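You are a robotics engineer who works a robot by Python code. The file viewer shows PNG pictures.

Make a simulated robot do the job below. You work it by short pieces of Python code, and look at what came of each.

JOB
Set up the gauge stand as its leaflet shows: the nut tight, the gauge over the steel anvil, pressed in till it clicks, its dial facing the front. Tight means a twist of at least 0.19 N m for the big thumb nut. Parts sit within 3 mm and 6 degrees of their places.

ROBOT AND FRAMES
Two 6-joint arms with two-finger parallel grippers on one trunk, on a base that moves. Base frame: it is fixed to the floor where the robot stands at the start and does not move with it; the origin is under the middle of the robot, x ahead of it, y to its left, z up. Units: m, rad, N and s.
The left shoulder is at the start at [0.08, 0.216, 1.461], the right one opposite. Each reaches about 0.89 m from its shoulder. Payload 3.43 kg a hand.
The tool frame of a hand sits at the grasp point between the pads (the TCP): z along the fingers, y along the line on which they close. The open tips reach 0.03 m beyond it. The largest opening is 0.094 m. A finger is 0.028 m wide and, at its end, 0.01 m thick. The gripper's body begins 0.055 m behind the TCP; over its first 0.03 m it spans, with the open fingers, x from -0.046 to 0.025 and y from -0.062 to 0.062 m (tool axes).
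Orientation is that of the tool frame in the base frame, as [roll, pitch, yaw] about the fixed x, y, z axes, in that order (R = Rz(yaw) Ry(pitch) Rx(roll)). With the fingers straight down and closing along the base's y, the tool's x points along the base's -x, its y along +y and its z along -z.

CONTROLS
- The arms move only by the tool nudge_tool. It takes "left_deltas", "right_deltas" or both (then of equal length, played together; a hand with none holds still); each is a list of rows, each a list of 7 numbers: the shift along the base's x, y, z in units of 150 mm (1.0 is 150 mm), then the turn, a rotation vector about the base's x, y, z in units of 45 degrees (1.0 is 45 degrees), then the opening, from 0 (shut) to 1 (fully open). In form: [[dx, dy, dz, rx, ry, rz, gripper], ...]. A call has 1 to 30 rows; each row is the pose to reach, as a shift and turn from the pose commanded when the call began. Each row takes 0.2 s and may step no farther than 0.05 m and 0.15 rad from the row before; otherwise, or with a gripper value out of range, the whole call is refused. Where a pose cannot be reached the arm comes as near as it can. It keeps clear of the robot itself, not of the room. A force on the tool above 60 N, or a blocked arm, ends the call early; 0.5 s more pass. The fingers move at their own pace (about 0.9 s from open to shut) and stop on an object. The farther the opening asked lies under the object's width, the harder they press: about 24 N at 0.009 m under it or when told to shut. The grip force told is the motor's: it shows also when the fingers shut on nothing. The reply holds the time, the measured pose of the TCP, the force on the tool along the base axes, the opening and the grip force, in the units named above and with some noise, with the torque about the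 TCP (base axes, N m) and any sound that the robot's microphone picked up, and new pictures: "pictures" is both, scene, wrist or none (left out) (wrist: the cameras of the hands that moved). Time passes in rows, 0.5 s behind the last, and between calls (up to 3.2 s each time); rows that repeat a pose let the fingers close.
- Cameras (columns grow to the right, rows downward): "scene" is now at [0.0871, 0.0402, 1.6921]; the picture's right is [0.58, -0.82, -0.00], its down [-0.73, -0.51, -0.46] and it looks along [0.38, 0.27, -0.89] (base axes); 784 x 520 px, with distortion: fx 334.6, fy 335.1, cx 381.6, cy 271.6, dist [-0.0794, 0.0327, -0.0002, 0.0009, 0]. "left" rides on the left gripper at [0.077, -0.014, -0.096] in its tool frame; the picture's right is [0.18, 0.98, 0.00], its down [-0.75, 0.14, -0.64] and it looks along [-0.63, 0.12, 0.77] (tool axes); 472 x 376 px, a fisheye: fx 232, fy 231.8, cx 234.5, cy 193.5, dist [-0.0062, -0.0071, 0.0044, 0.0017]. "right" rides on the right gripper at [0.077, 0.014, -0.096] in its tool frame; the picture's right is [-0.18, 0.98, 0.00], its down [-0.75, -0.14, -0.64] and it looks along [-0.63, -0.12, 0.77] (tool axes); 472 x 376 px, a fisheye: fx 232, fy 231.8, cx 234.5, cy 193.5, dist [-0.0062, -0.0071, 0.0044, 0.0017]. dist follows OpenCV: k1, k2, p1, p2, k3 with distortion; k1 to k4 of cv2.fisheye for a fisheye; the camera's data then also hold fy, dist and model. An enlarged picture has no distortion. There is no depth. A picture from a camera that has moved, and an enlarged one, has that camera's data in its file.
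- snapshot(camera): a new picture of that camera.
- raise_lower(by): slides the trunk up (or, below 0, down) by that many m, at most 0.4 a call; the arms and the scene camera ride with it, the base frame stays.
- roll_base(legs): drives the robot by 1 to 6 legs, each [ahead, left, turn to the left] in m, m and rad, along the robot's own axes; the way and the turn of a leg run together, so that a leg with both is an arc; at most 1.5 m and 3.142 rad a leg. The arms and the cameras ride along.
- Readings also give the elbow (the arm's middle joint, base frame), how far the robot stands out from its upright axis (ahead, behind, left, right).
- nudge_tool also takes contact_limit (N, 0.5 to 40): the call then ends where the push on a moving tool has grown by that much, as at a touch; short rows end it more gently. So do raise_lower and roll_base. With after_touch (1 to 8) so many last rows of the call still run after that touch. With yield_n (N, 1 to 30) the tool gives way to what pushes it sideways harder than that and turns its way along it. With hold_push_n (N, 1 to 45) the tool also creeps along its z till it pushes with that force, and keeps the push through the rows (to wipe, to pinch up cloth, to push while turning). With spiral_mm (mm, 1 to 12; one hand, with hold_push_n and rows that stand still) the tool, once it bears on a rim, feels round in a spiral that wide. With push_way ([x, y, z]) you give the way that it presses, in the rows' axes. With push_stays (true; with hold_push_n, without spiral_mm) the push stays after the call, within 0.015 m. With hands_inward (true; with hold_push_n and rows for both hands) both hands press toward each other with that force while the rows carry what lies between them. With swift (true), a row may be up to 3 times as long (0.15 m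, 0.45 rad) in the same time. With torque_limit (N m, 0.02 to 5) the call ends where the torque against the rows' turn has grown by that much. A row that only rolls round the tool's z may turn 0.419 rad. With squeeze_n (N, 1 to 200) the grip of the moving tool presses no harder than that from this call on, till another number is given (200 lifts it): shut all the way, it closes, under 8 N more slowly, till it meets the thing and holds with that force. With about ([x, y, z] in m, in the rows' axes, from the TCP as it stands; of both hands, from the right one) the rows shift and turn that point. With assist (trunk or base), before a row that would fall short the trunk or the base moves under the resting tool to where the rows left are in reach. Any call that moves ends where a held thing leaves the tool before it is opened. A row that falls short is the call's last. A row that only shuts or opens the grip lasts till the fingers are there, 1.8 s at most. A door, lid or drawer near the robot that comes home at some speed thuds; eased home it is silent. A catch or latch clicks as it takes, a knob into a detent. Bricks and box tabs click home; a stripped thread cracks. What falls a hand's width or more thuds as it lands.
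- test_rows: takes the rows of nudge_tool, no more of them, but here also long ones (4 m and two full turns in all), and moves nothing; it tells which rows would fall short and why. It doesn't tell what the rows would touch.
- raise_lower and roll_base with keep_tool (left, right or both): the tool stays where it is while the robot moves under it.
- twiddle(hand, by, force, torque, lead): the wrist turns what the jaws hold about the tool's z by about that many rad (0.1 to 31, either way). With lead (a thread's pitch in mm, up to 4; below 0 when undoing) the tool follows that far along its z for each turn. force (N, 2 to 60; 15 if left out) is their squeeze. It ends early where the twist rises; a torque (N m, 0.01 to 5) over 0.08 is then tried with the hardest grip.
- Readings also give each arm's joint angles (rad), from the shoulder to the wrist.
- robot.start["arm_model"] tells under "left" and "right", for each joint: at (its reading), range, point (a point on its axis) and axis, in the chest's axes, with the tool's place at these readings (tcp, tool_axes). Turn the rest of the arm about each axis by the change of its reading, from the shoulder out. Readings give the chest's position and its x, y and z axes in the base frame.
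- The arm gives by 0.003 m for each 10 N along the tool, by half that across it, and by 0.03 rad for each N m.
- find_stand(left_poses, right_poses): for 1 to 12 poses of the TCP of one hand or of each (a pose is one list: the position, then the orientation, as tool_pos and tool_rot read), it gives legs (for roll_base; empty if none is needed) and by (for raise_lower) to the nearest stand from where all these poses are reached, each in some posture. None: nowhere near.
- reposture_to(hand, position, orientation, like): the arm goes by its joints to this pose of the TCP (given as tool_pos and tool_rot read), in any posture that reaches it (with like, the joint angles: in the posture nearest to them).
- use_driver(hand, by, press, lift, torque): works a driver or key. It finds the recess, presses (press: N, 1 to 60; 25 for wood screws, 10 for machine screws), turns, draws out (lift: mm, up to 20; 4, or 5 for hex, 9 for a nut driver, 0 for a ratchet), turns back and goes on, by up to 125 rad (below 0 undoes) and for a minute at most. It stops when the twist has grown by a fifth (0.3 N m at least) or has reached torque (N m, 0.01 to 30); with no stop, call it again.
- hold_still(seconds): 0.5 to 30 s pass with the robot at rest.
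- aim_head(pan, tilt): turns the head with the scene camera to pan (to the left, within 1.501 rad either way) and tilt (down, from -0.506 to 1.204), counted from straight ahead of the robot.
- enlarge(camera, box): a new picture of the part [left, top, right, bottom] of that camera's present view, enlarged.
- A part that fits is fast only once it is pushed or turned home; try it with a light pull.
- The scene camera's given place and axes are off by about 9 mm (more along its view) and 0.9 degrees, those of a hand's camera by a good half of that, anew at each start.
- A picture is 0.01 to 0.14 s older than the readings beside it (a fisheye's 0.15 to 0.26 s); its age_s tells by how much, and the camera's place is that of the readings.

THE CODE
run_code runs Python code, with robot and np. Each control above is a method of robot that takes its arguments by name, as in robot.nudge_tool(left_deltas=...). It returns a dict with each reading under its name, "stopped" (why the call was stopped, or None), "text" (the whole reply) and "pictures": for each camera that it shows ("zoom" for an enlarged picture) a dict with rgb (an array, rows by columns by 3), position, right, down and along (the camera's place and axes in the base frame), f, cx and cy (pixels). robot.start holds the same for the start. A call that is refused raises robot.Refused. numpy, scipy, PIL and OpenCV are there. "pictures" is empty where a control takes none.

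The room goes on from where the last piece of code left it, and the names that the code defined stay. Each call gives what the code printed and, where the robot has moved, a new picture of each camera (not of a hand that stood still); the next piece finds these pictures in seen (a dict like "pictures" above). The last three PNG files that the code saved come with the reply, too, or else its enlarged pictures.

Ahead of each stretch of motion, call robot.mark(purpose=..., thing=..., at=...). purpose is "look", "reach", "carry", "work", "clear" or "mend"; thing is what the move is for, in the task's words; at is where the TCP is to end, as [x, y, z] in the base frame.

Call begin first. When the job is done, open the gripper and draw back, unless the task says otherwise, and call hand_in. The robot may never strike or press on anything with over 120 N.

Request:
begin()

```text
The code runs in /workdir/runs/start0.
t: 0.0
left_tool_pos: [0.4414, 0.3759, 0.9997]
left_tool_rot: [-3.141, 0.0, -3.141]
left_force: [0.1, -0.2, -0.2]
left_torque: [0.0, -0.03, -0.02]
left_opening: 0.0941
left_gripper_force: 0.0
left_joint angles: [0.417, 0.15, 0.0, 1.845, 0.0, -1.995, -0.417]
left_elbow: [0.1613, 0.2521, 1.1079]
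right_tool_pos: [0.5708, -0.0465, 1.0]
right_tool_rot: [3.141, 0.0, 3.14]
right_force: [-0.2, -0.7, 0.2]
right_torque: [0.01, -0.02, 0.0]
right_opening: 0.094
right_gripper_force: 0.0
right_joint angles: [-0.335, 0.49, 0.0, 1.342, 0.0, -1.833, 0.337]
right_elbow: [0.2728, -0.1494, 1.1586]
trunk travel left (down, up): [-0.792, 0.048]
robot x, y, heading: [0.0027, 0.0028, -0.002]
stands out: [0.62, 0.332, 0.438, 0.305]
chest position: [0.0012, 0.001, 1.4605]
chest axes: [[1.0, 0.0, -0.0002], [0.0, 1.0, -0.0001], [0.0002, 0.0001, 1.0]]
head pan, tilt: [0.614, 1.093]
at 0 s; pictures: scene, right, left
```

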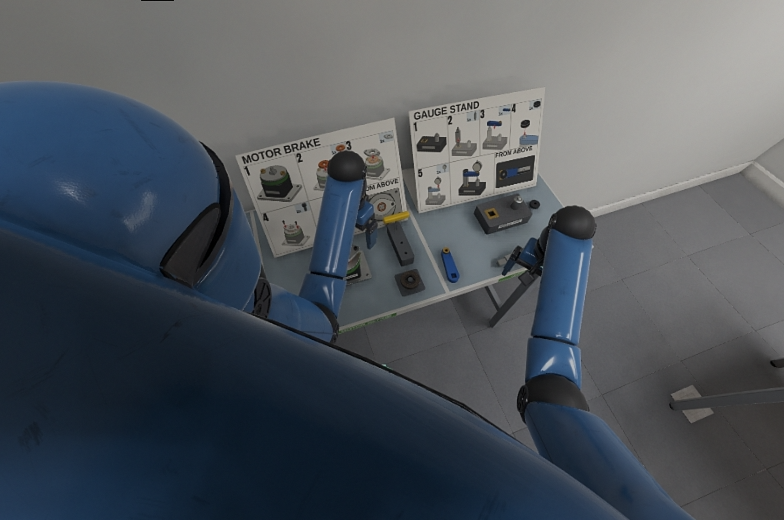

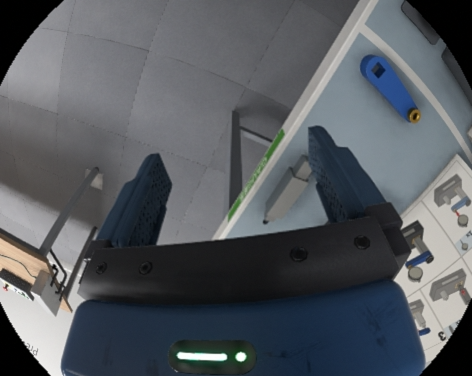

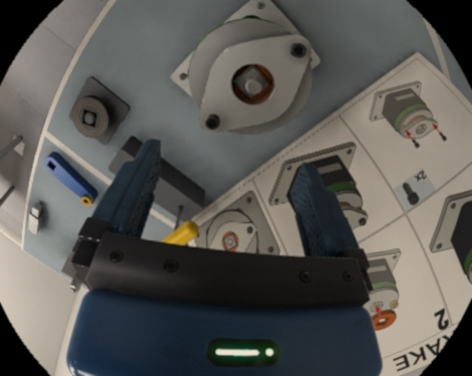

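```python
from PIL import Image
def save(p, name, scale=1):
    im = Image.fromarray(np.asarray(p['rgb']).astype(np.uint8))
    if scale!=1: im = im.resize((int(im.width*scale), int(im.height*scale)), Image.LANCZOS)
    im.save(name)
print(robot.start.keys())
print(robot.start['arm_model'])
r = robot.enlarge(camera='scene', box=[400,80,560,220])
print(r['text']); z=r['pictures']['zoom']; print({k:v for k,v in z.items() if k!='rgb'}, z['rgb'].shape)
save(z,'a.png')
r = robot.enlarge(camera='scene', box=[420,170,580,310])
save(r['pictures']['zoom'],'b.png')
```

```text
dict_keys(['stopped', 'text', 't', 'left_tool_pos', 'left_tool_rot', 'left_force', 'left_torque', 'left_opening', 'left_gripper_force', 'left_joint angles', 'left_elbow', 'right_tool_pos', 'right_tool_rot', 'right_force', 'right_torque', 'right_opening', 'right_gripper_force', 'right_joint angles', 'right_elbow', 'trunk travel left (down, up)', 'robot x, y, heading', 'stands out', 'chest position', 'chest axes', 'head pan, tilt', 'pictures', 'arm_model'])
{'left': {'at': [0.41626, 0.14957, 0.0, 1.84499, 0.0, -1.99439, -0.41626], 'range': [[-1.8675, 1.8675], [-1.15192, 2.16421], [0.0, 0.0], [0.03491, 2.56563], [-2.86234, 2.86234], [-2.00713, 2.00713], [-3.00197, 3.00197]], 'point': [[0.0796, 0.2155, 0.1021], [0.0797, 0.2155, 0.0002], [0.0945, 0.2221, -0.1073], [0.1626, 0.2522, -0.3526], [0.2612, 0.2958, -0.3445], [0.4412, 0.3754, -0.2557], [0.4413, 0.3754, -0.3257]], 'axis': [[-0.0002, -0.0001, 1.0], [0.4044, -0.9146, 0.0], [0.0, 0.0, 0.0], [0.4044, -0.9146, 0.0], [-0.8336, -0.3686, -0.4114], [0.4044, -0.9146, 0.0], [-0.0003, -0.0002, 1.0]], 'slides': [False, False, False, False, False, False, False], 'tcp': [0.4413, 0.3754, -0.4607], 'tool_axes': [[-1.0, 0.0, -0.0003], [0.0, 1.0, 0.0002], [0.0003, 0.0002, -1.0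]]}, 'right': {'at': [-0.33423, 0.49009, 0.0, 1.34268, 0.00052, -1.83277, 0.33615], 'range': [[-1.8675, 1.8675], [-1.15192, 2.16421], [0.0, 0.0], [0.03491, 2.56563], [-2.86234, 2.86234], [-2.00713, 2.00713], [-3.00197, 3.00197]], 'point': [[0.0796, -0.2157, 0.1021], [0.0797, -0.2157, 0.0002], [0.128, -0.1989, -0.0957], [0.2717, -0.149, -0.3021], [0.3735, -0.1137, -0.3115], [0.5705, -0.0453, -0.2556], [0.5705, -0.0452, -0.3256]], 'axis': [[0.0002, 0.0001, -1.0], [0.3281, -0.9446, 0.0], [0.0, 0.0, 0.0], [0.3281, -0.9446, 0.0], [0.9124, 0.3169, 0.2591], [0.3282, -0.9446, -0.0005], [0.0, 0.0005, -1.0]], 'slides': [False, False, False, False, False, False, False], 'tcp': [0.5705, -0.0452, -0.4606], 'tool_axes': [[-1.0, 0.0018, 0.0], [0.0018, 1.0, 0.0005], [0.0, 0.0005, -1.0]]}}
3.54 times; it has an f, cx and cy of its own
{'position': array([0.0871, 0.0402, 1.6921]), 'right': array([ 5.771e-01, -8.167e-01, -1.000e-04]), 'down': array([-0.7254, -0.5126, -0.4594]), 'along': array([ 0.3751,  0.2652, -0.8883]), 'f': 1185.5, 'cx': 31.6, 'cy': 703.4, 'age_s': 0.034} (521, 784, 3)
at 0 s; pictures: a.png, b.png
```

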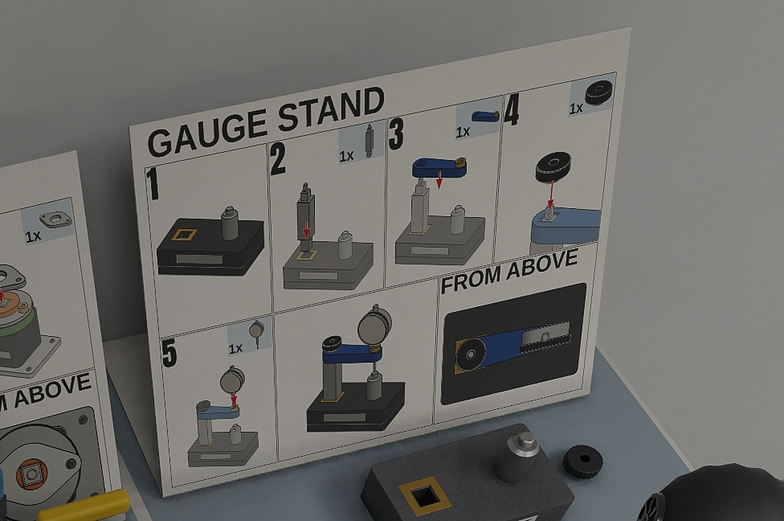

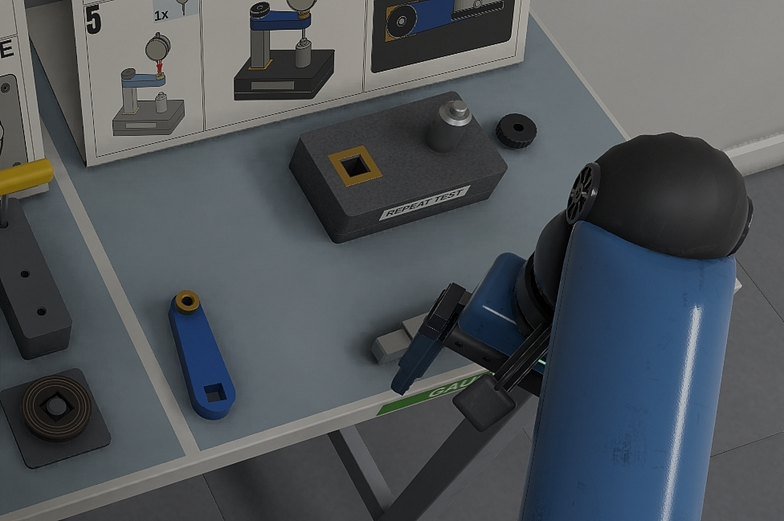

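```python
for i,b in enumerate([[410,105,480,165],[475,95,545,155],[412,155,492,215]]):
    r = robot.enlarge(camera='scene', box=b); print(r['text'])
    save(r['pictures']['zoom'],f'a{i}.png',1.5)
```

```text
8.27 times; it has an f, cx and cy of its own
8.10 times; it has an f, cx and cy of its own
8.44 times; it has an f, cx and cy of its own
at 0 s; pictures: a0.png, a1.png, a2.png
```

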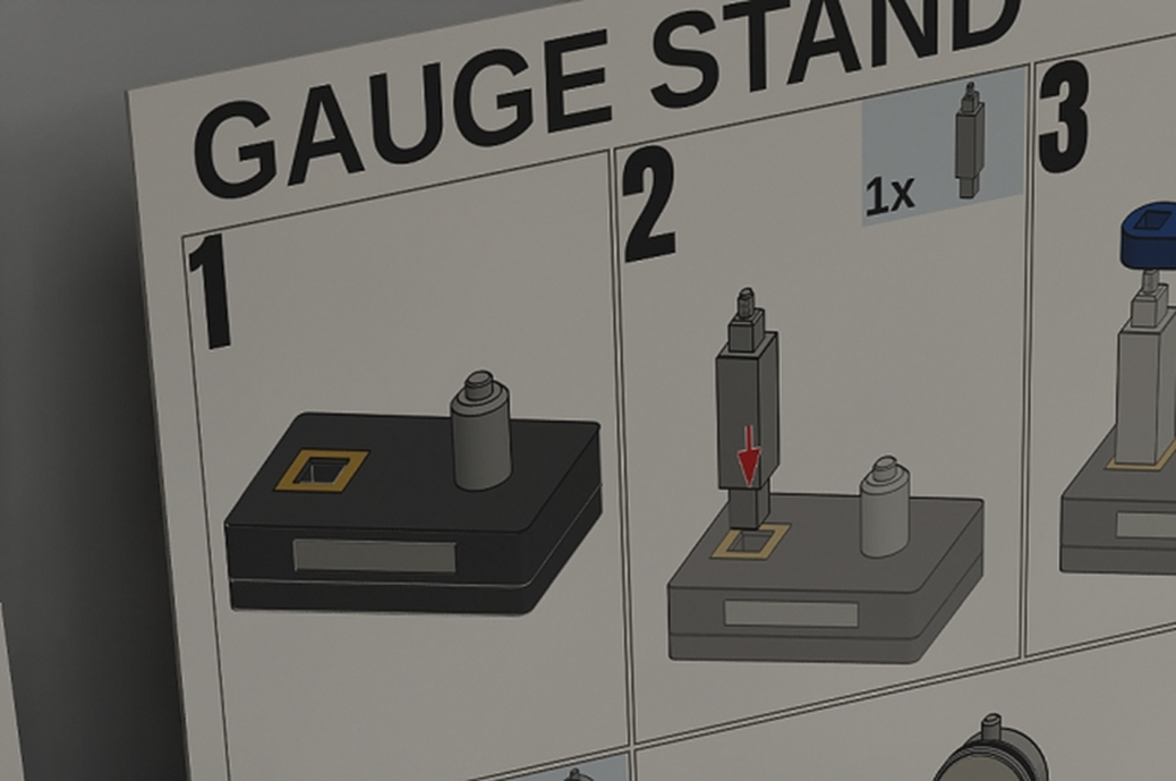

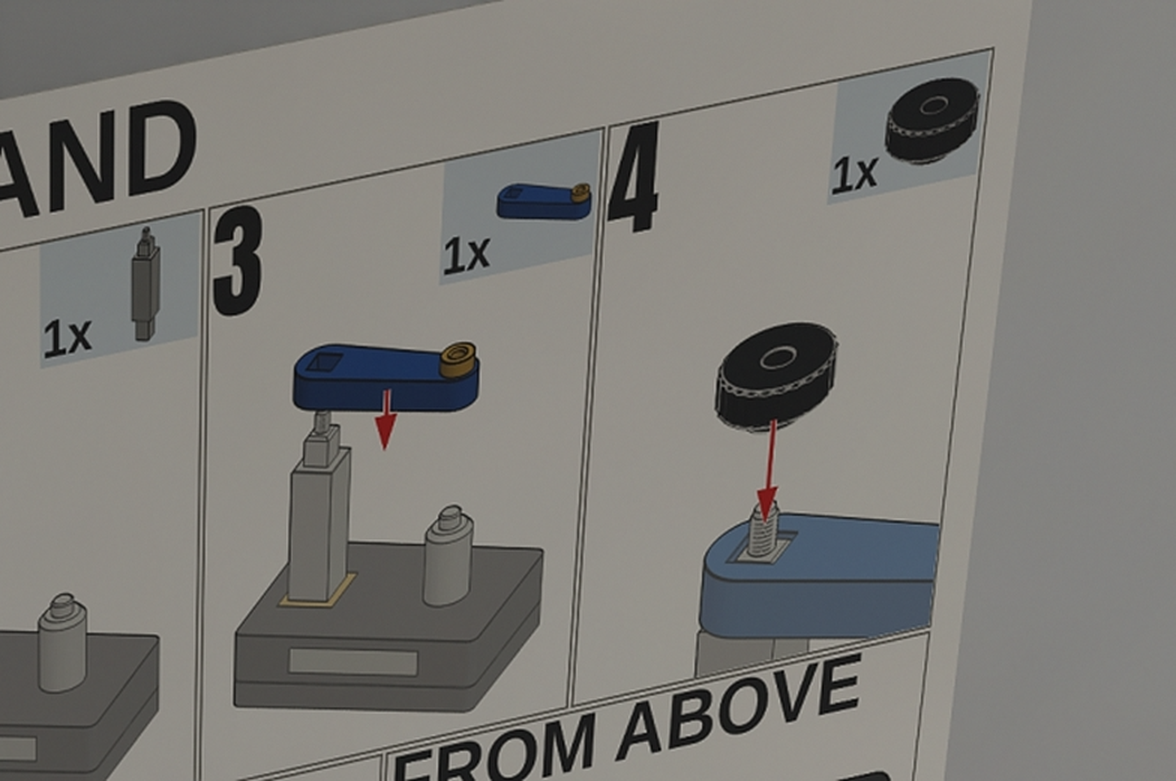

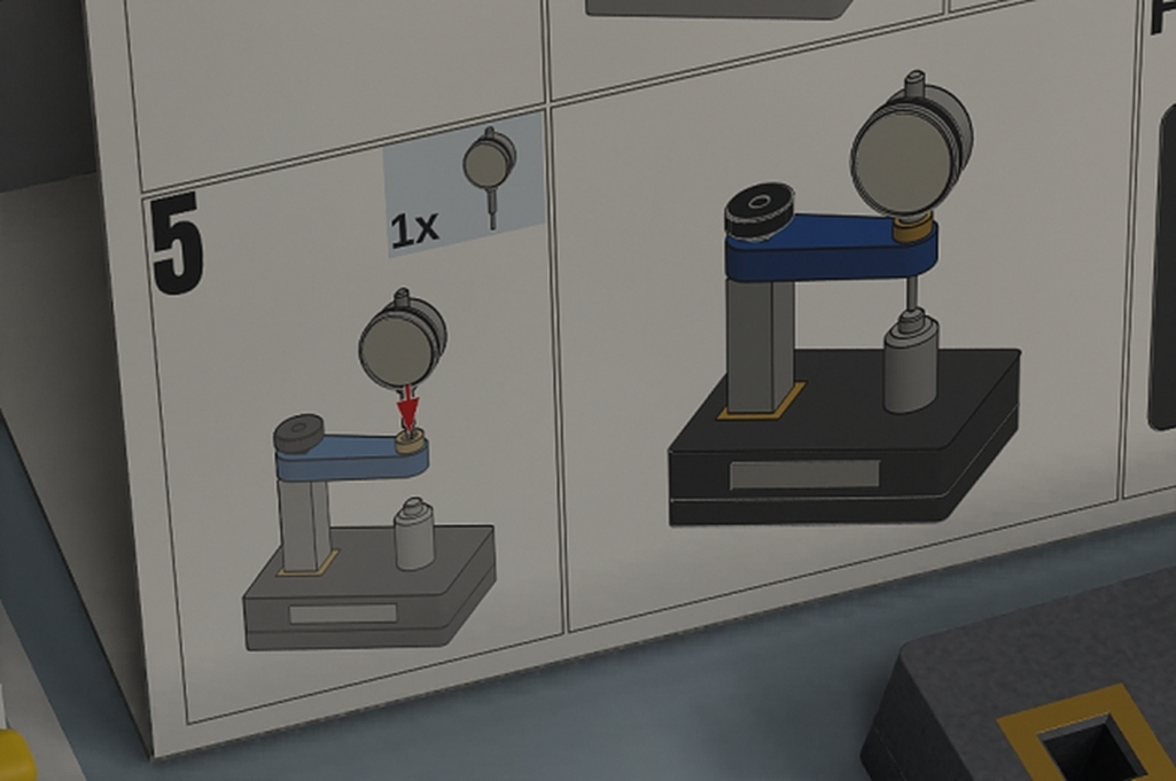

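```python
for i,b in enumerate([[485,140,545,195],[465,185,550,240],[500,200,620,300]]):
    r = robot.enlarge(camera='scene', box=b); print(r['text'])
    save(r['pictures']['zoom'],f'a{i}.png',1.5)
```

```text
9.03 times; it has an f, cx and cy of its own
8.88 times; it has an f, cx and cy of its own
5.04 times; it has an f, cx and cy of its own
at 0 s; pictures: a0.png, a1.png, a2.png
```

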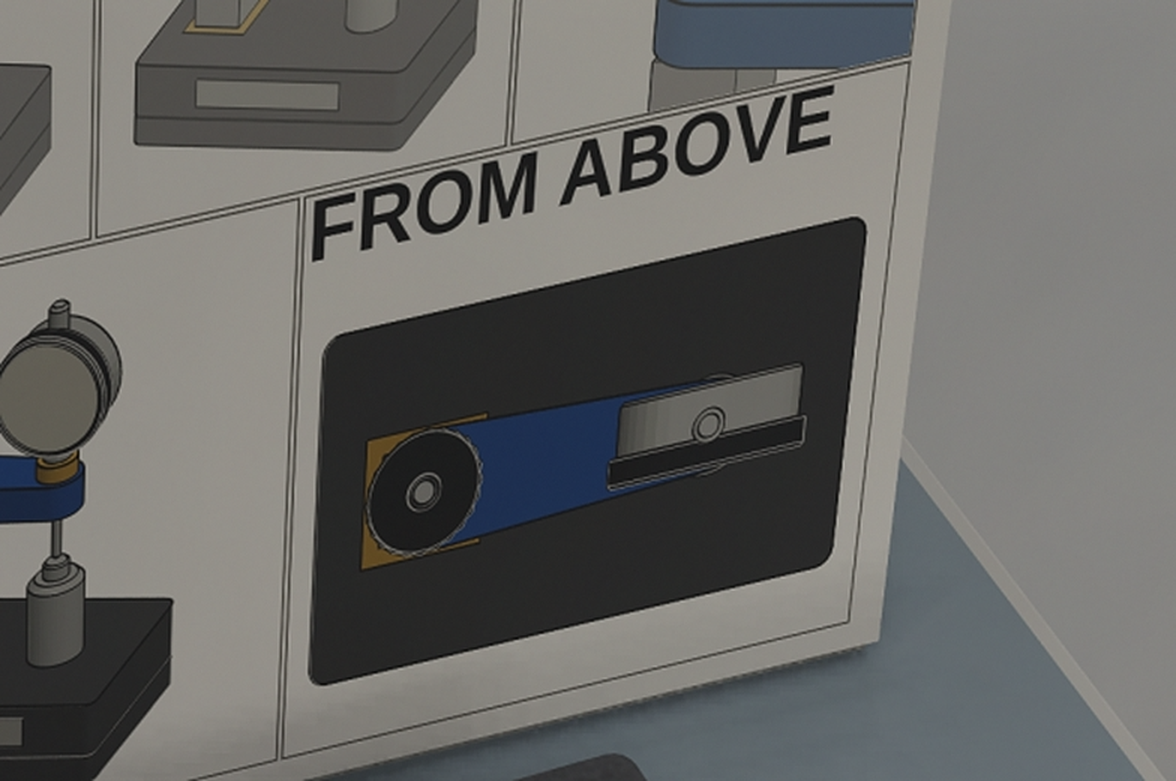

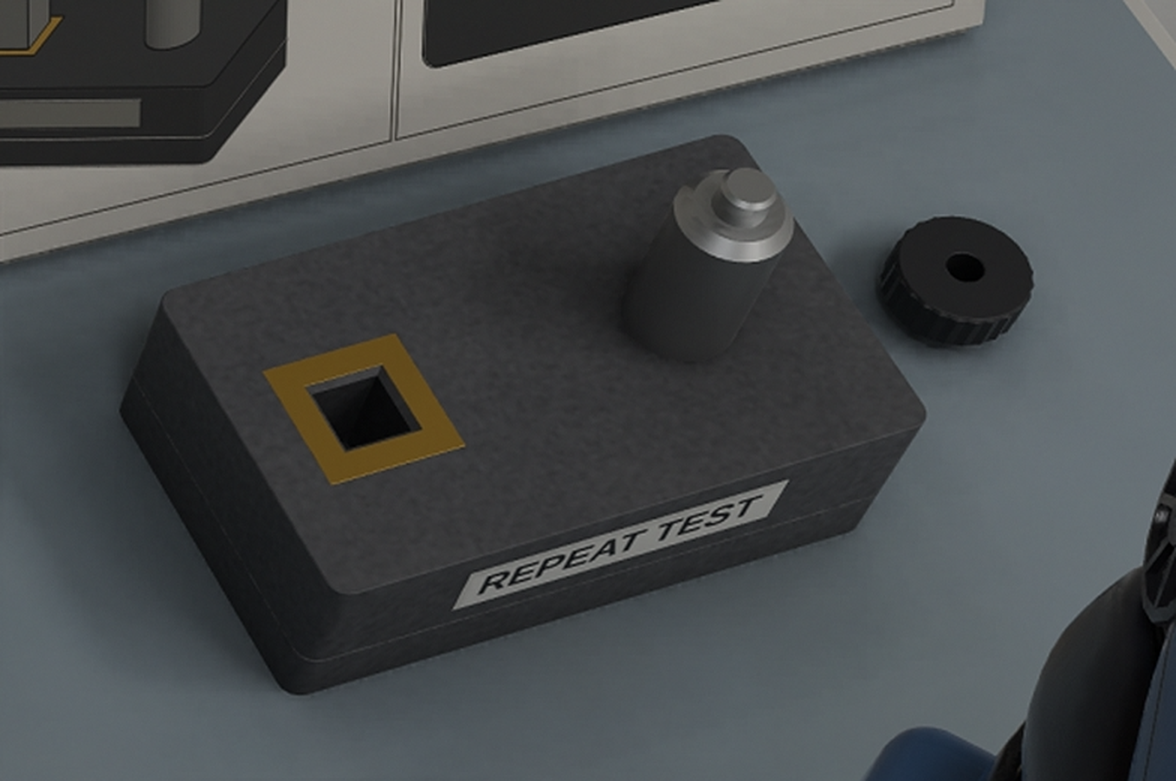

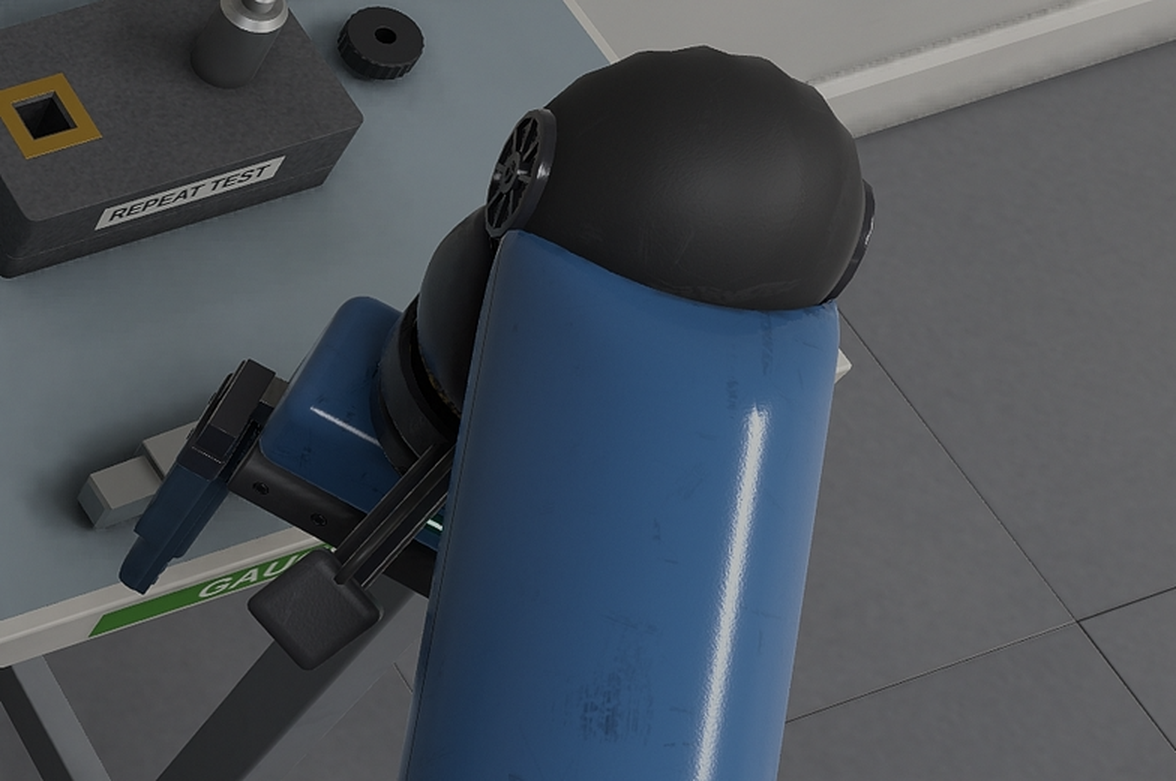

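```python
r = robot.enlarge(camera='right', box=[220,110,380,250]); print(r['text']); save(r['pictures']['zoom'],'a0.png',2)
r = robot.enlarge(camera='right', box=[340,30,450,140]); print(r['text']); save(r['pictures']['zoom'],'a1.png',2)
r = robot.enlarge(camera='left', box=[10,140,130,310]); print(r['text']); save(r['pictures']['zoom'],'a2.png',2)
```

```text
2.43 times; it has an f, cx and cy of its own
1.08 times; it has an f, cx and cy of its own
1.61 times; it has an f, cx and cy of its own
at 0 s; pictures: a0.png, a1.png, a2.png
```

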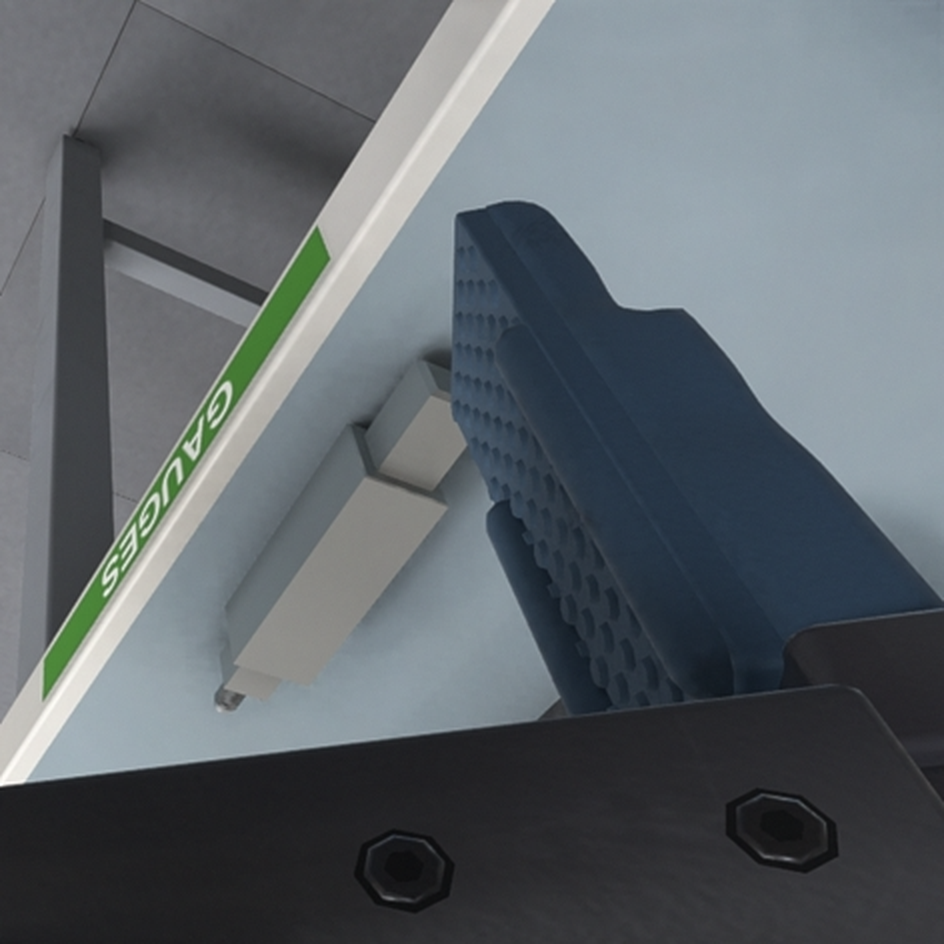

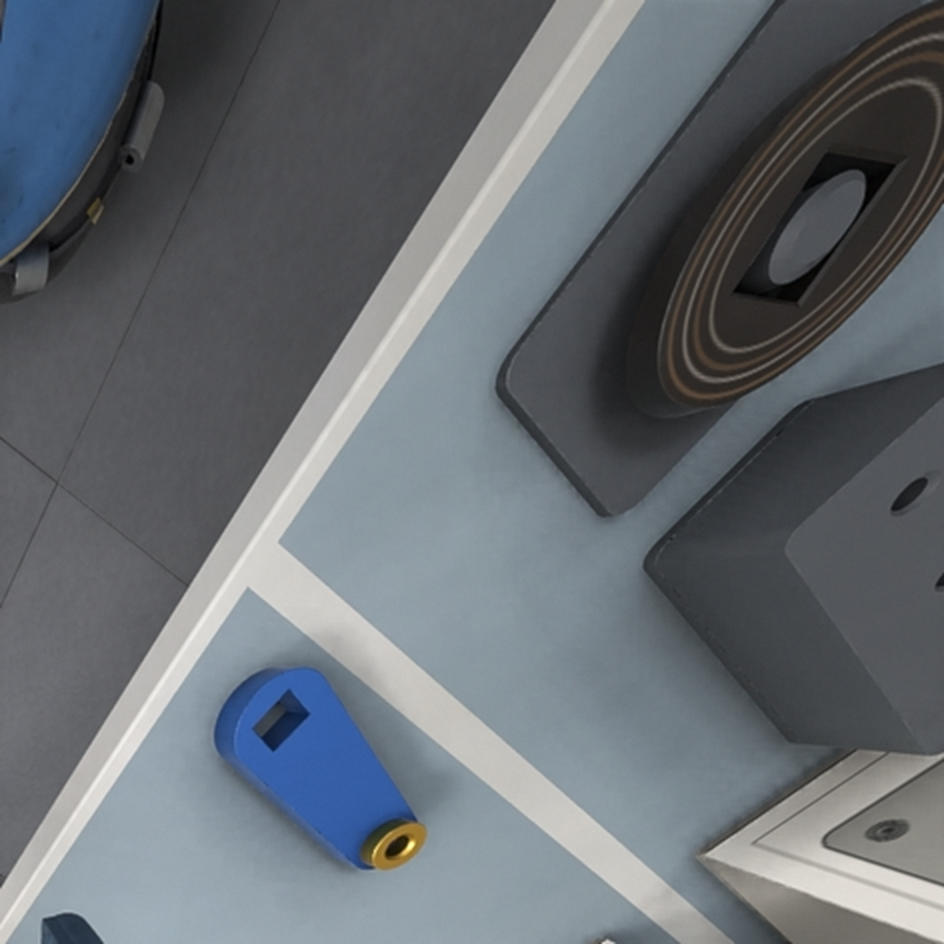

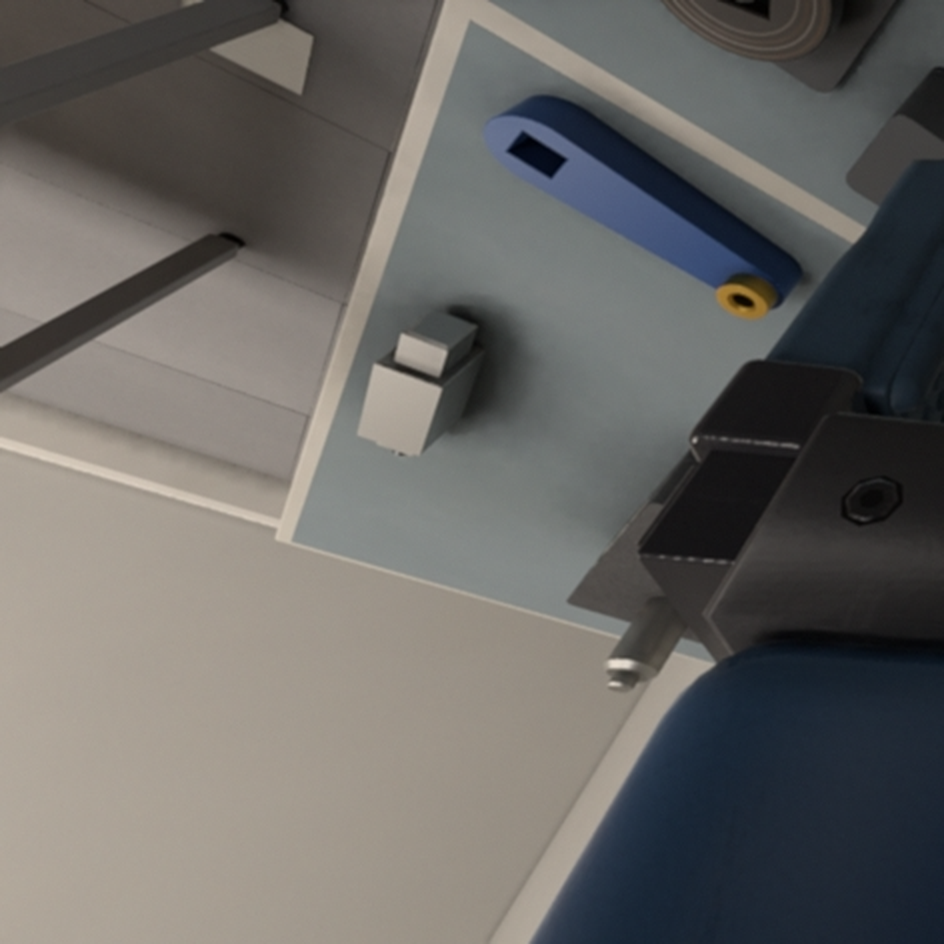

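```python
r = robot.snapshot(camera='right'); save(r['pictures']['right'],'a0.png',3)
print({k:v for k,v in r['pictures']['right'].items() if k!='rgb'})
r = robot.enlarge(camera='right', box=[0,230,80,320]); print(r['text']); save(r['pictures']['zoom'],'a1.png',2)
r = robot.enlarge(camera='scene', box=[230,170,440,340]); print(r['text']); save(r['pictures']['zoom'],'a2.png',1.5)
```

```text
{'position': array([ 0.496 , -0.0313,  1.0956]), 'right': array([ 1.864e-01,  9.825e-01, -1.000e-04]), 'down': array([ 0.7549, -0.1431,  0.64  ]), 'along': array([ 0.6288, -0.1193, -0.7684]), 'f': 232.0, 'cx': 234.5, 'cy': 193.5, 'fy': 231.8, 'dist': array([-0.0062, -0.0071,  0.0044,  0.0017]), 'model': 'fisheye', 'age_s': 0.161}
1.04 times; it has an f, cx and cy of its own
3.00 times; it has an f, cx and cy of its own
at 0 s; pictures: a0.png, a1.png, a2.png
```

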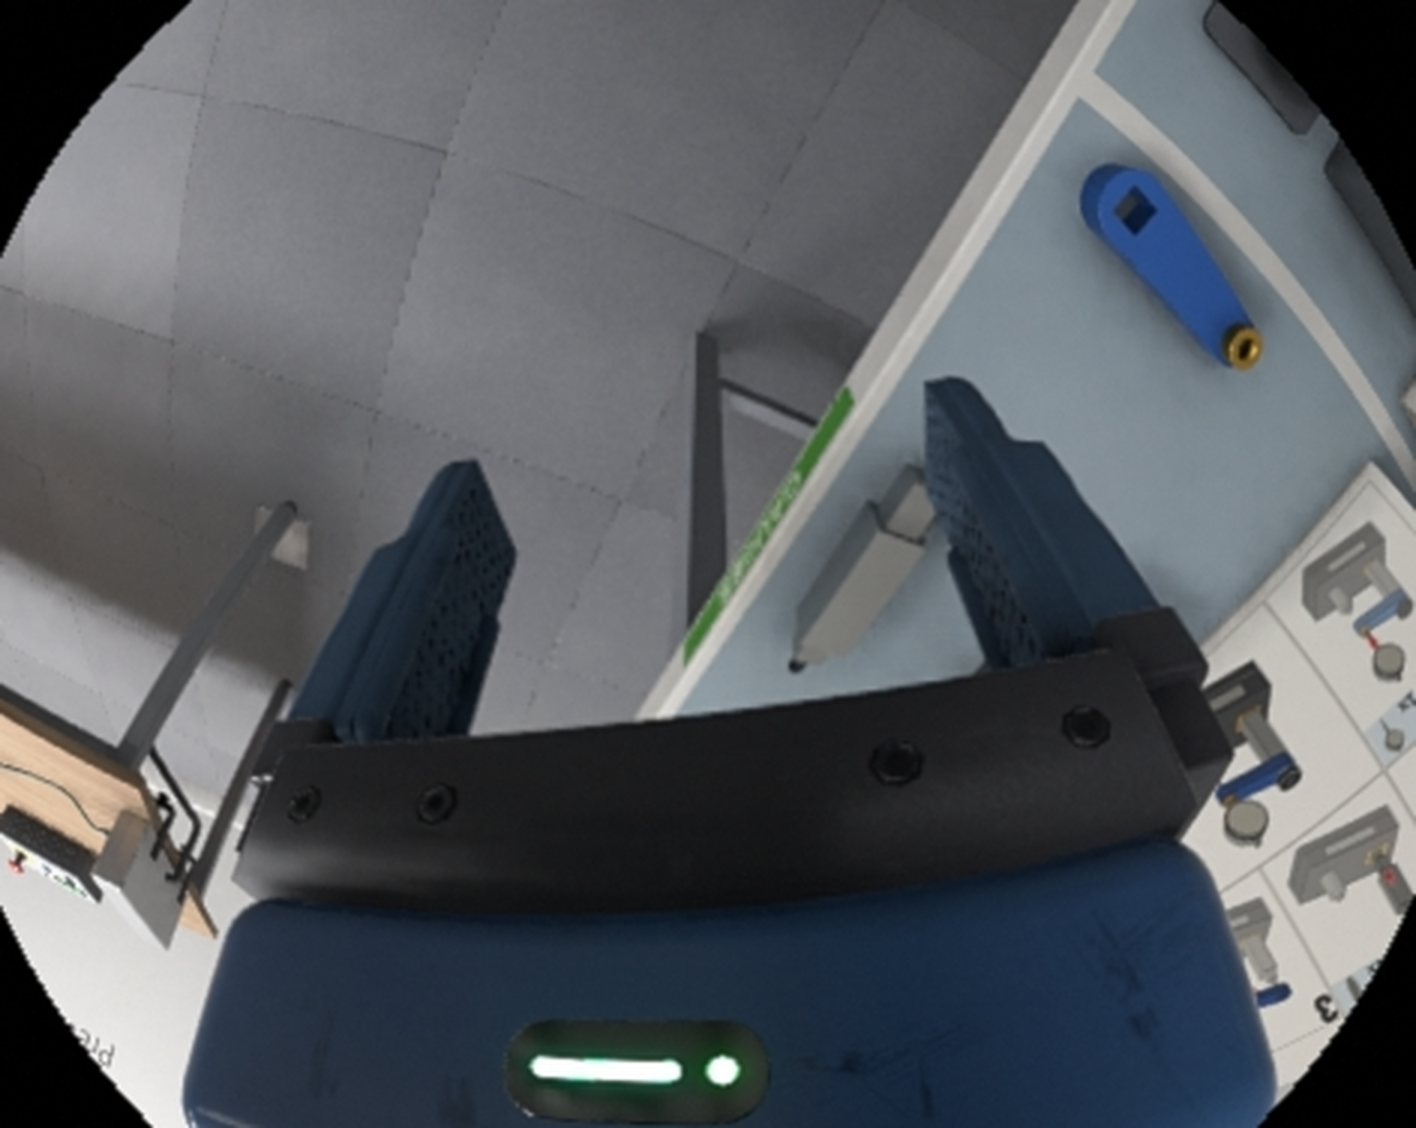

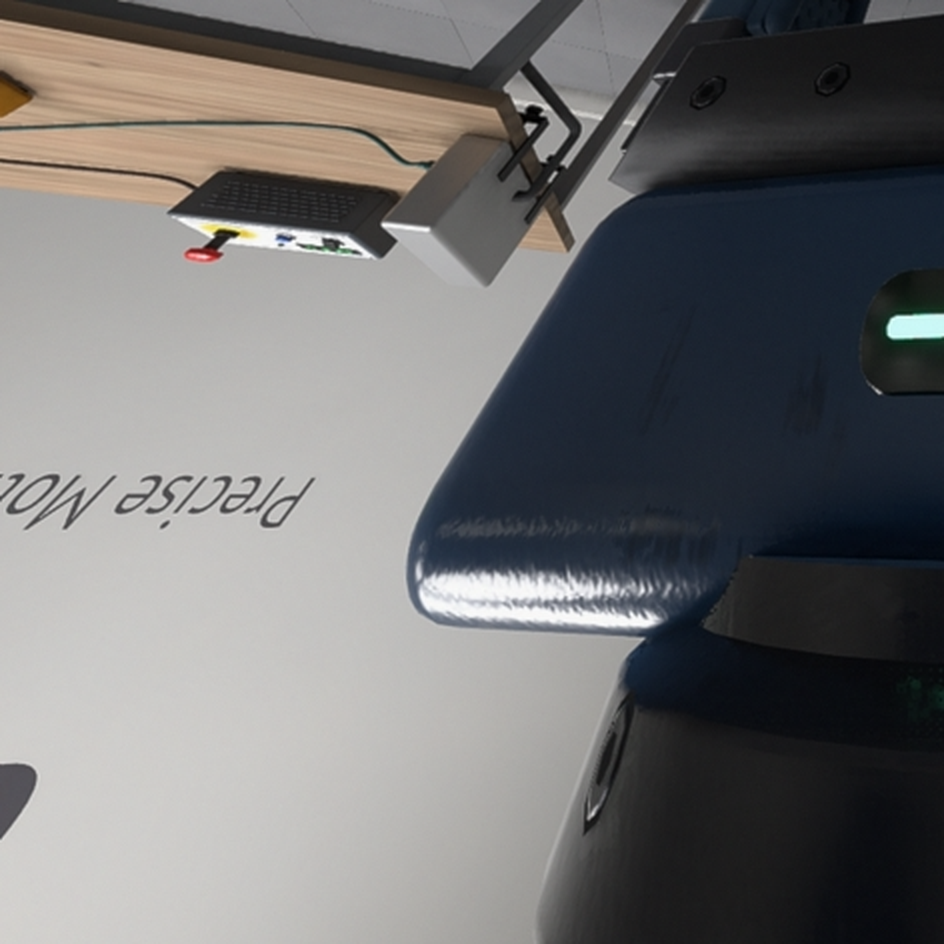

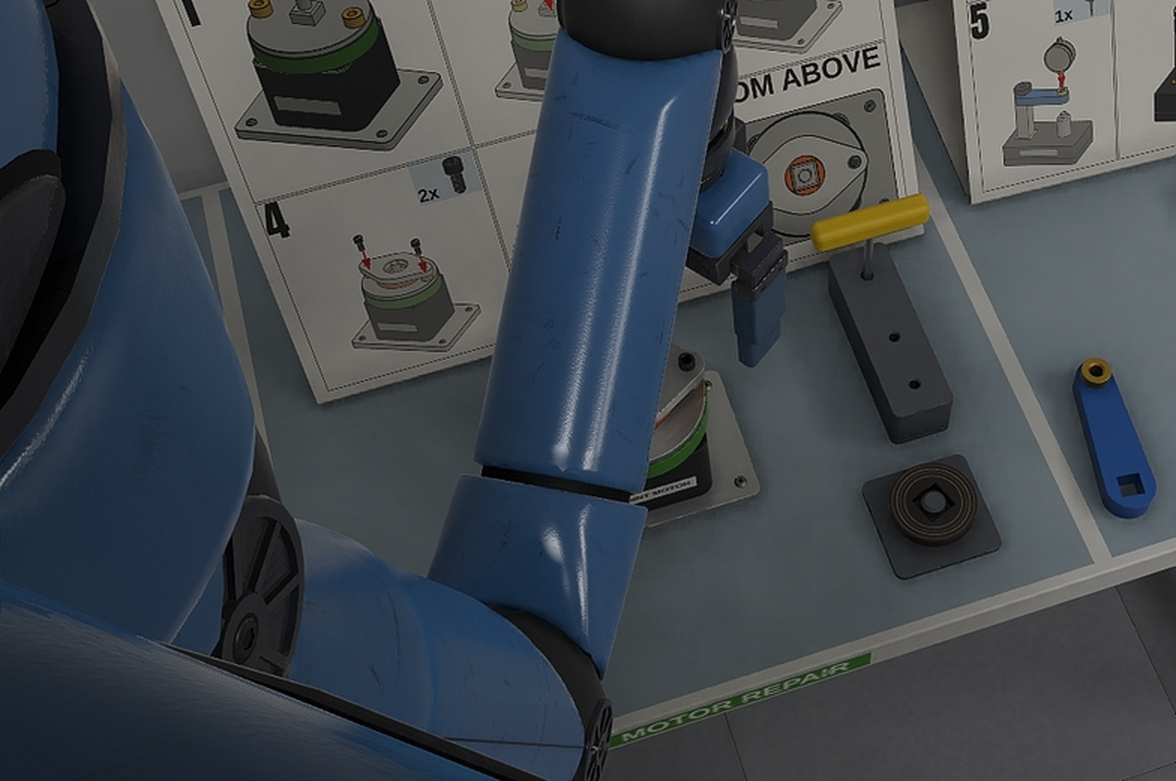

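```python
r = robot.snapshot(camera='left'); save(r['pictures']['left'],'a0.png',3); L0=r['pictures']['left']
r = robot.snapshot(camera='right'); R0=r['pictures']['right']
r = robot.snapshot(camera='scene'); S0=r['pictures']['scene']; save(S0,'a2.png',2)
r = robot.enlarge(camera='left', box=[380,0,470,110]); print(r['text']); save(r['pictures']['zoom'],'a1.png',2)
```

```text
1.20 times; it has an f, cx and cy of its own
at 0 s; pictures: a0.png, a2.png, a1.png
```

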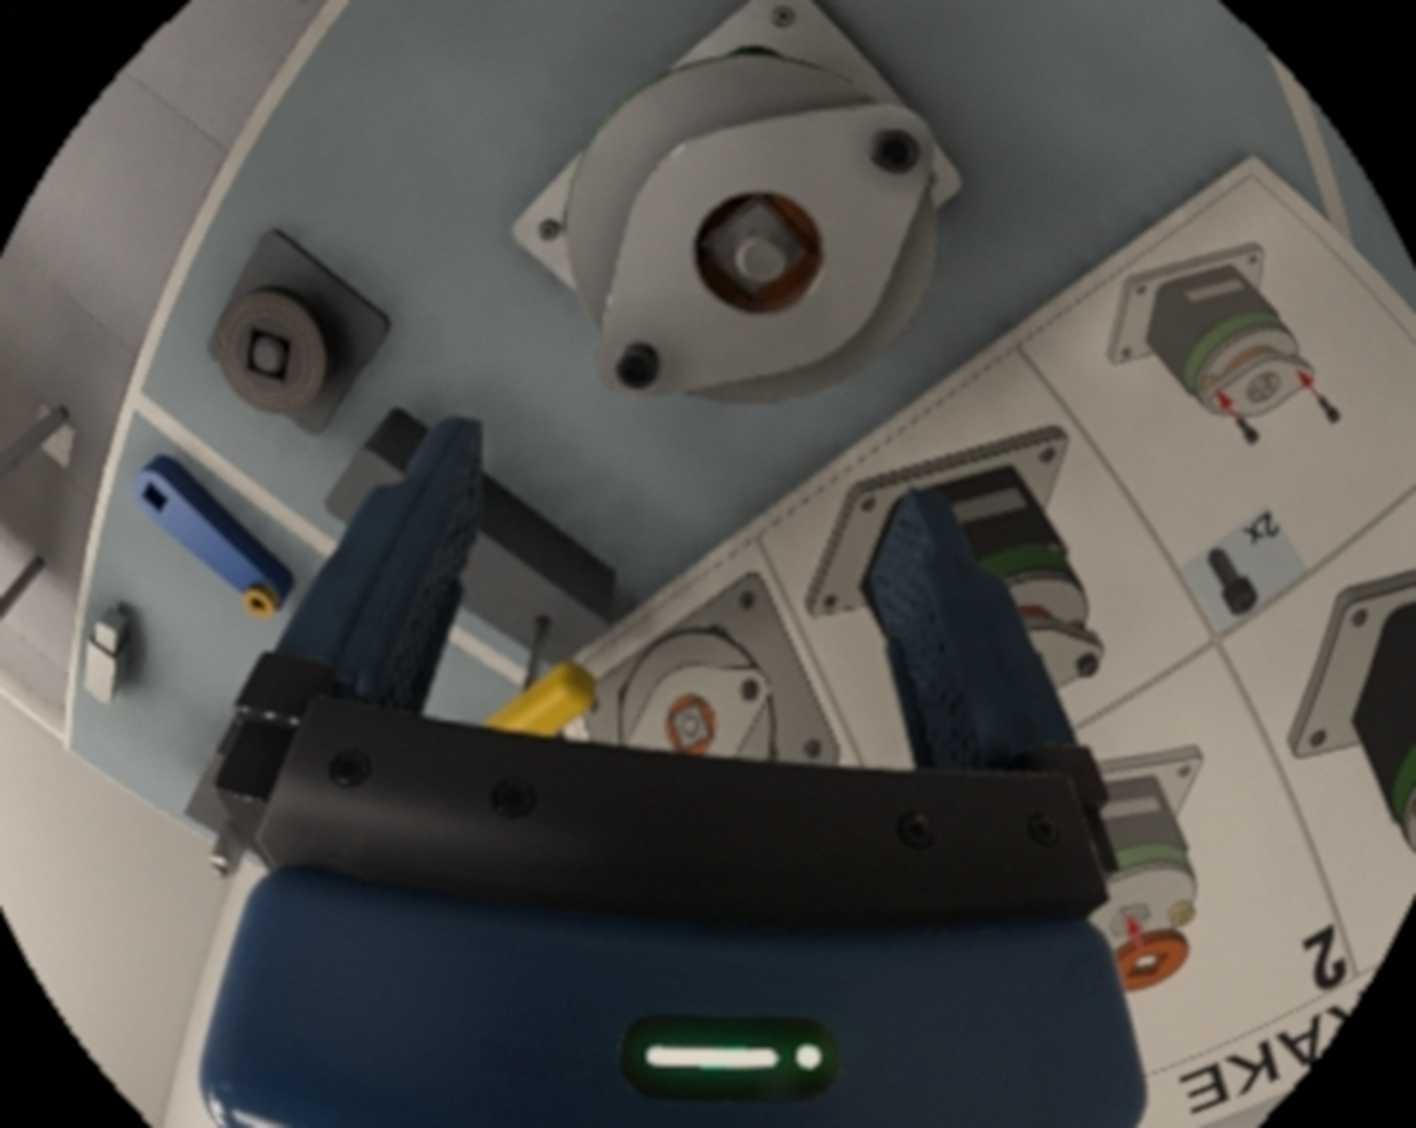

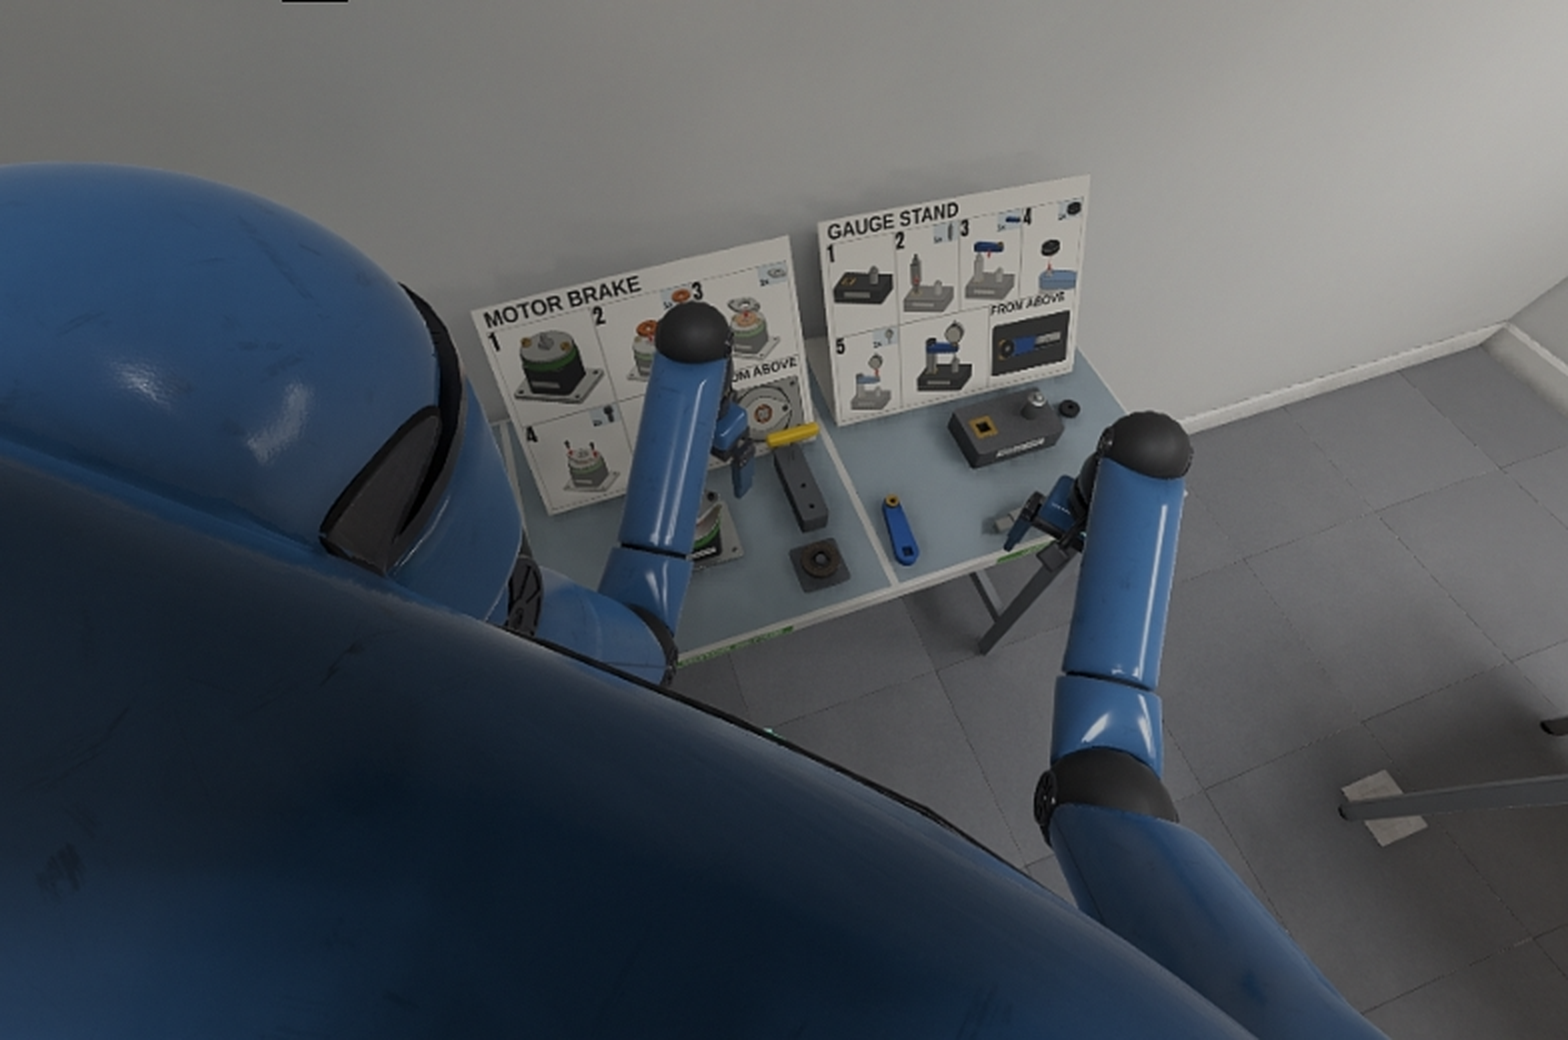

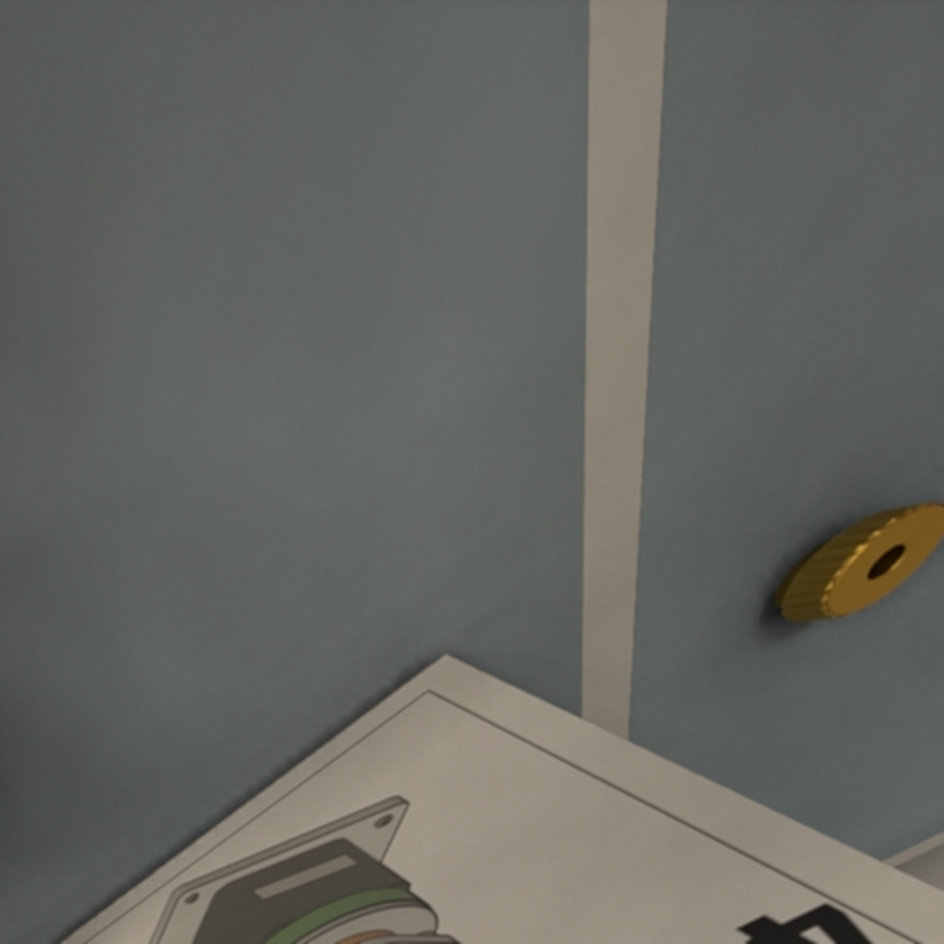

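```python
for i,b in enumerate([[400,0,472,80],[420,0,472,140],[330,0,472,60]]):
    try:
        r = robot.enlarge(camera='left', box=b); print(r['text']); save(r['pictures']['zoom'],f'a{i}.png',2)
    except Exception as e: print(e)
```

```text
1.38 times; it has an f, cx and cy of its own
1.11 times; it has an f, cx and cy of its own
1.24 times; it has an f, cx and cy of its own
at 0 s; pictures: a0.png, a1.png, a2.png
```

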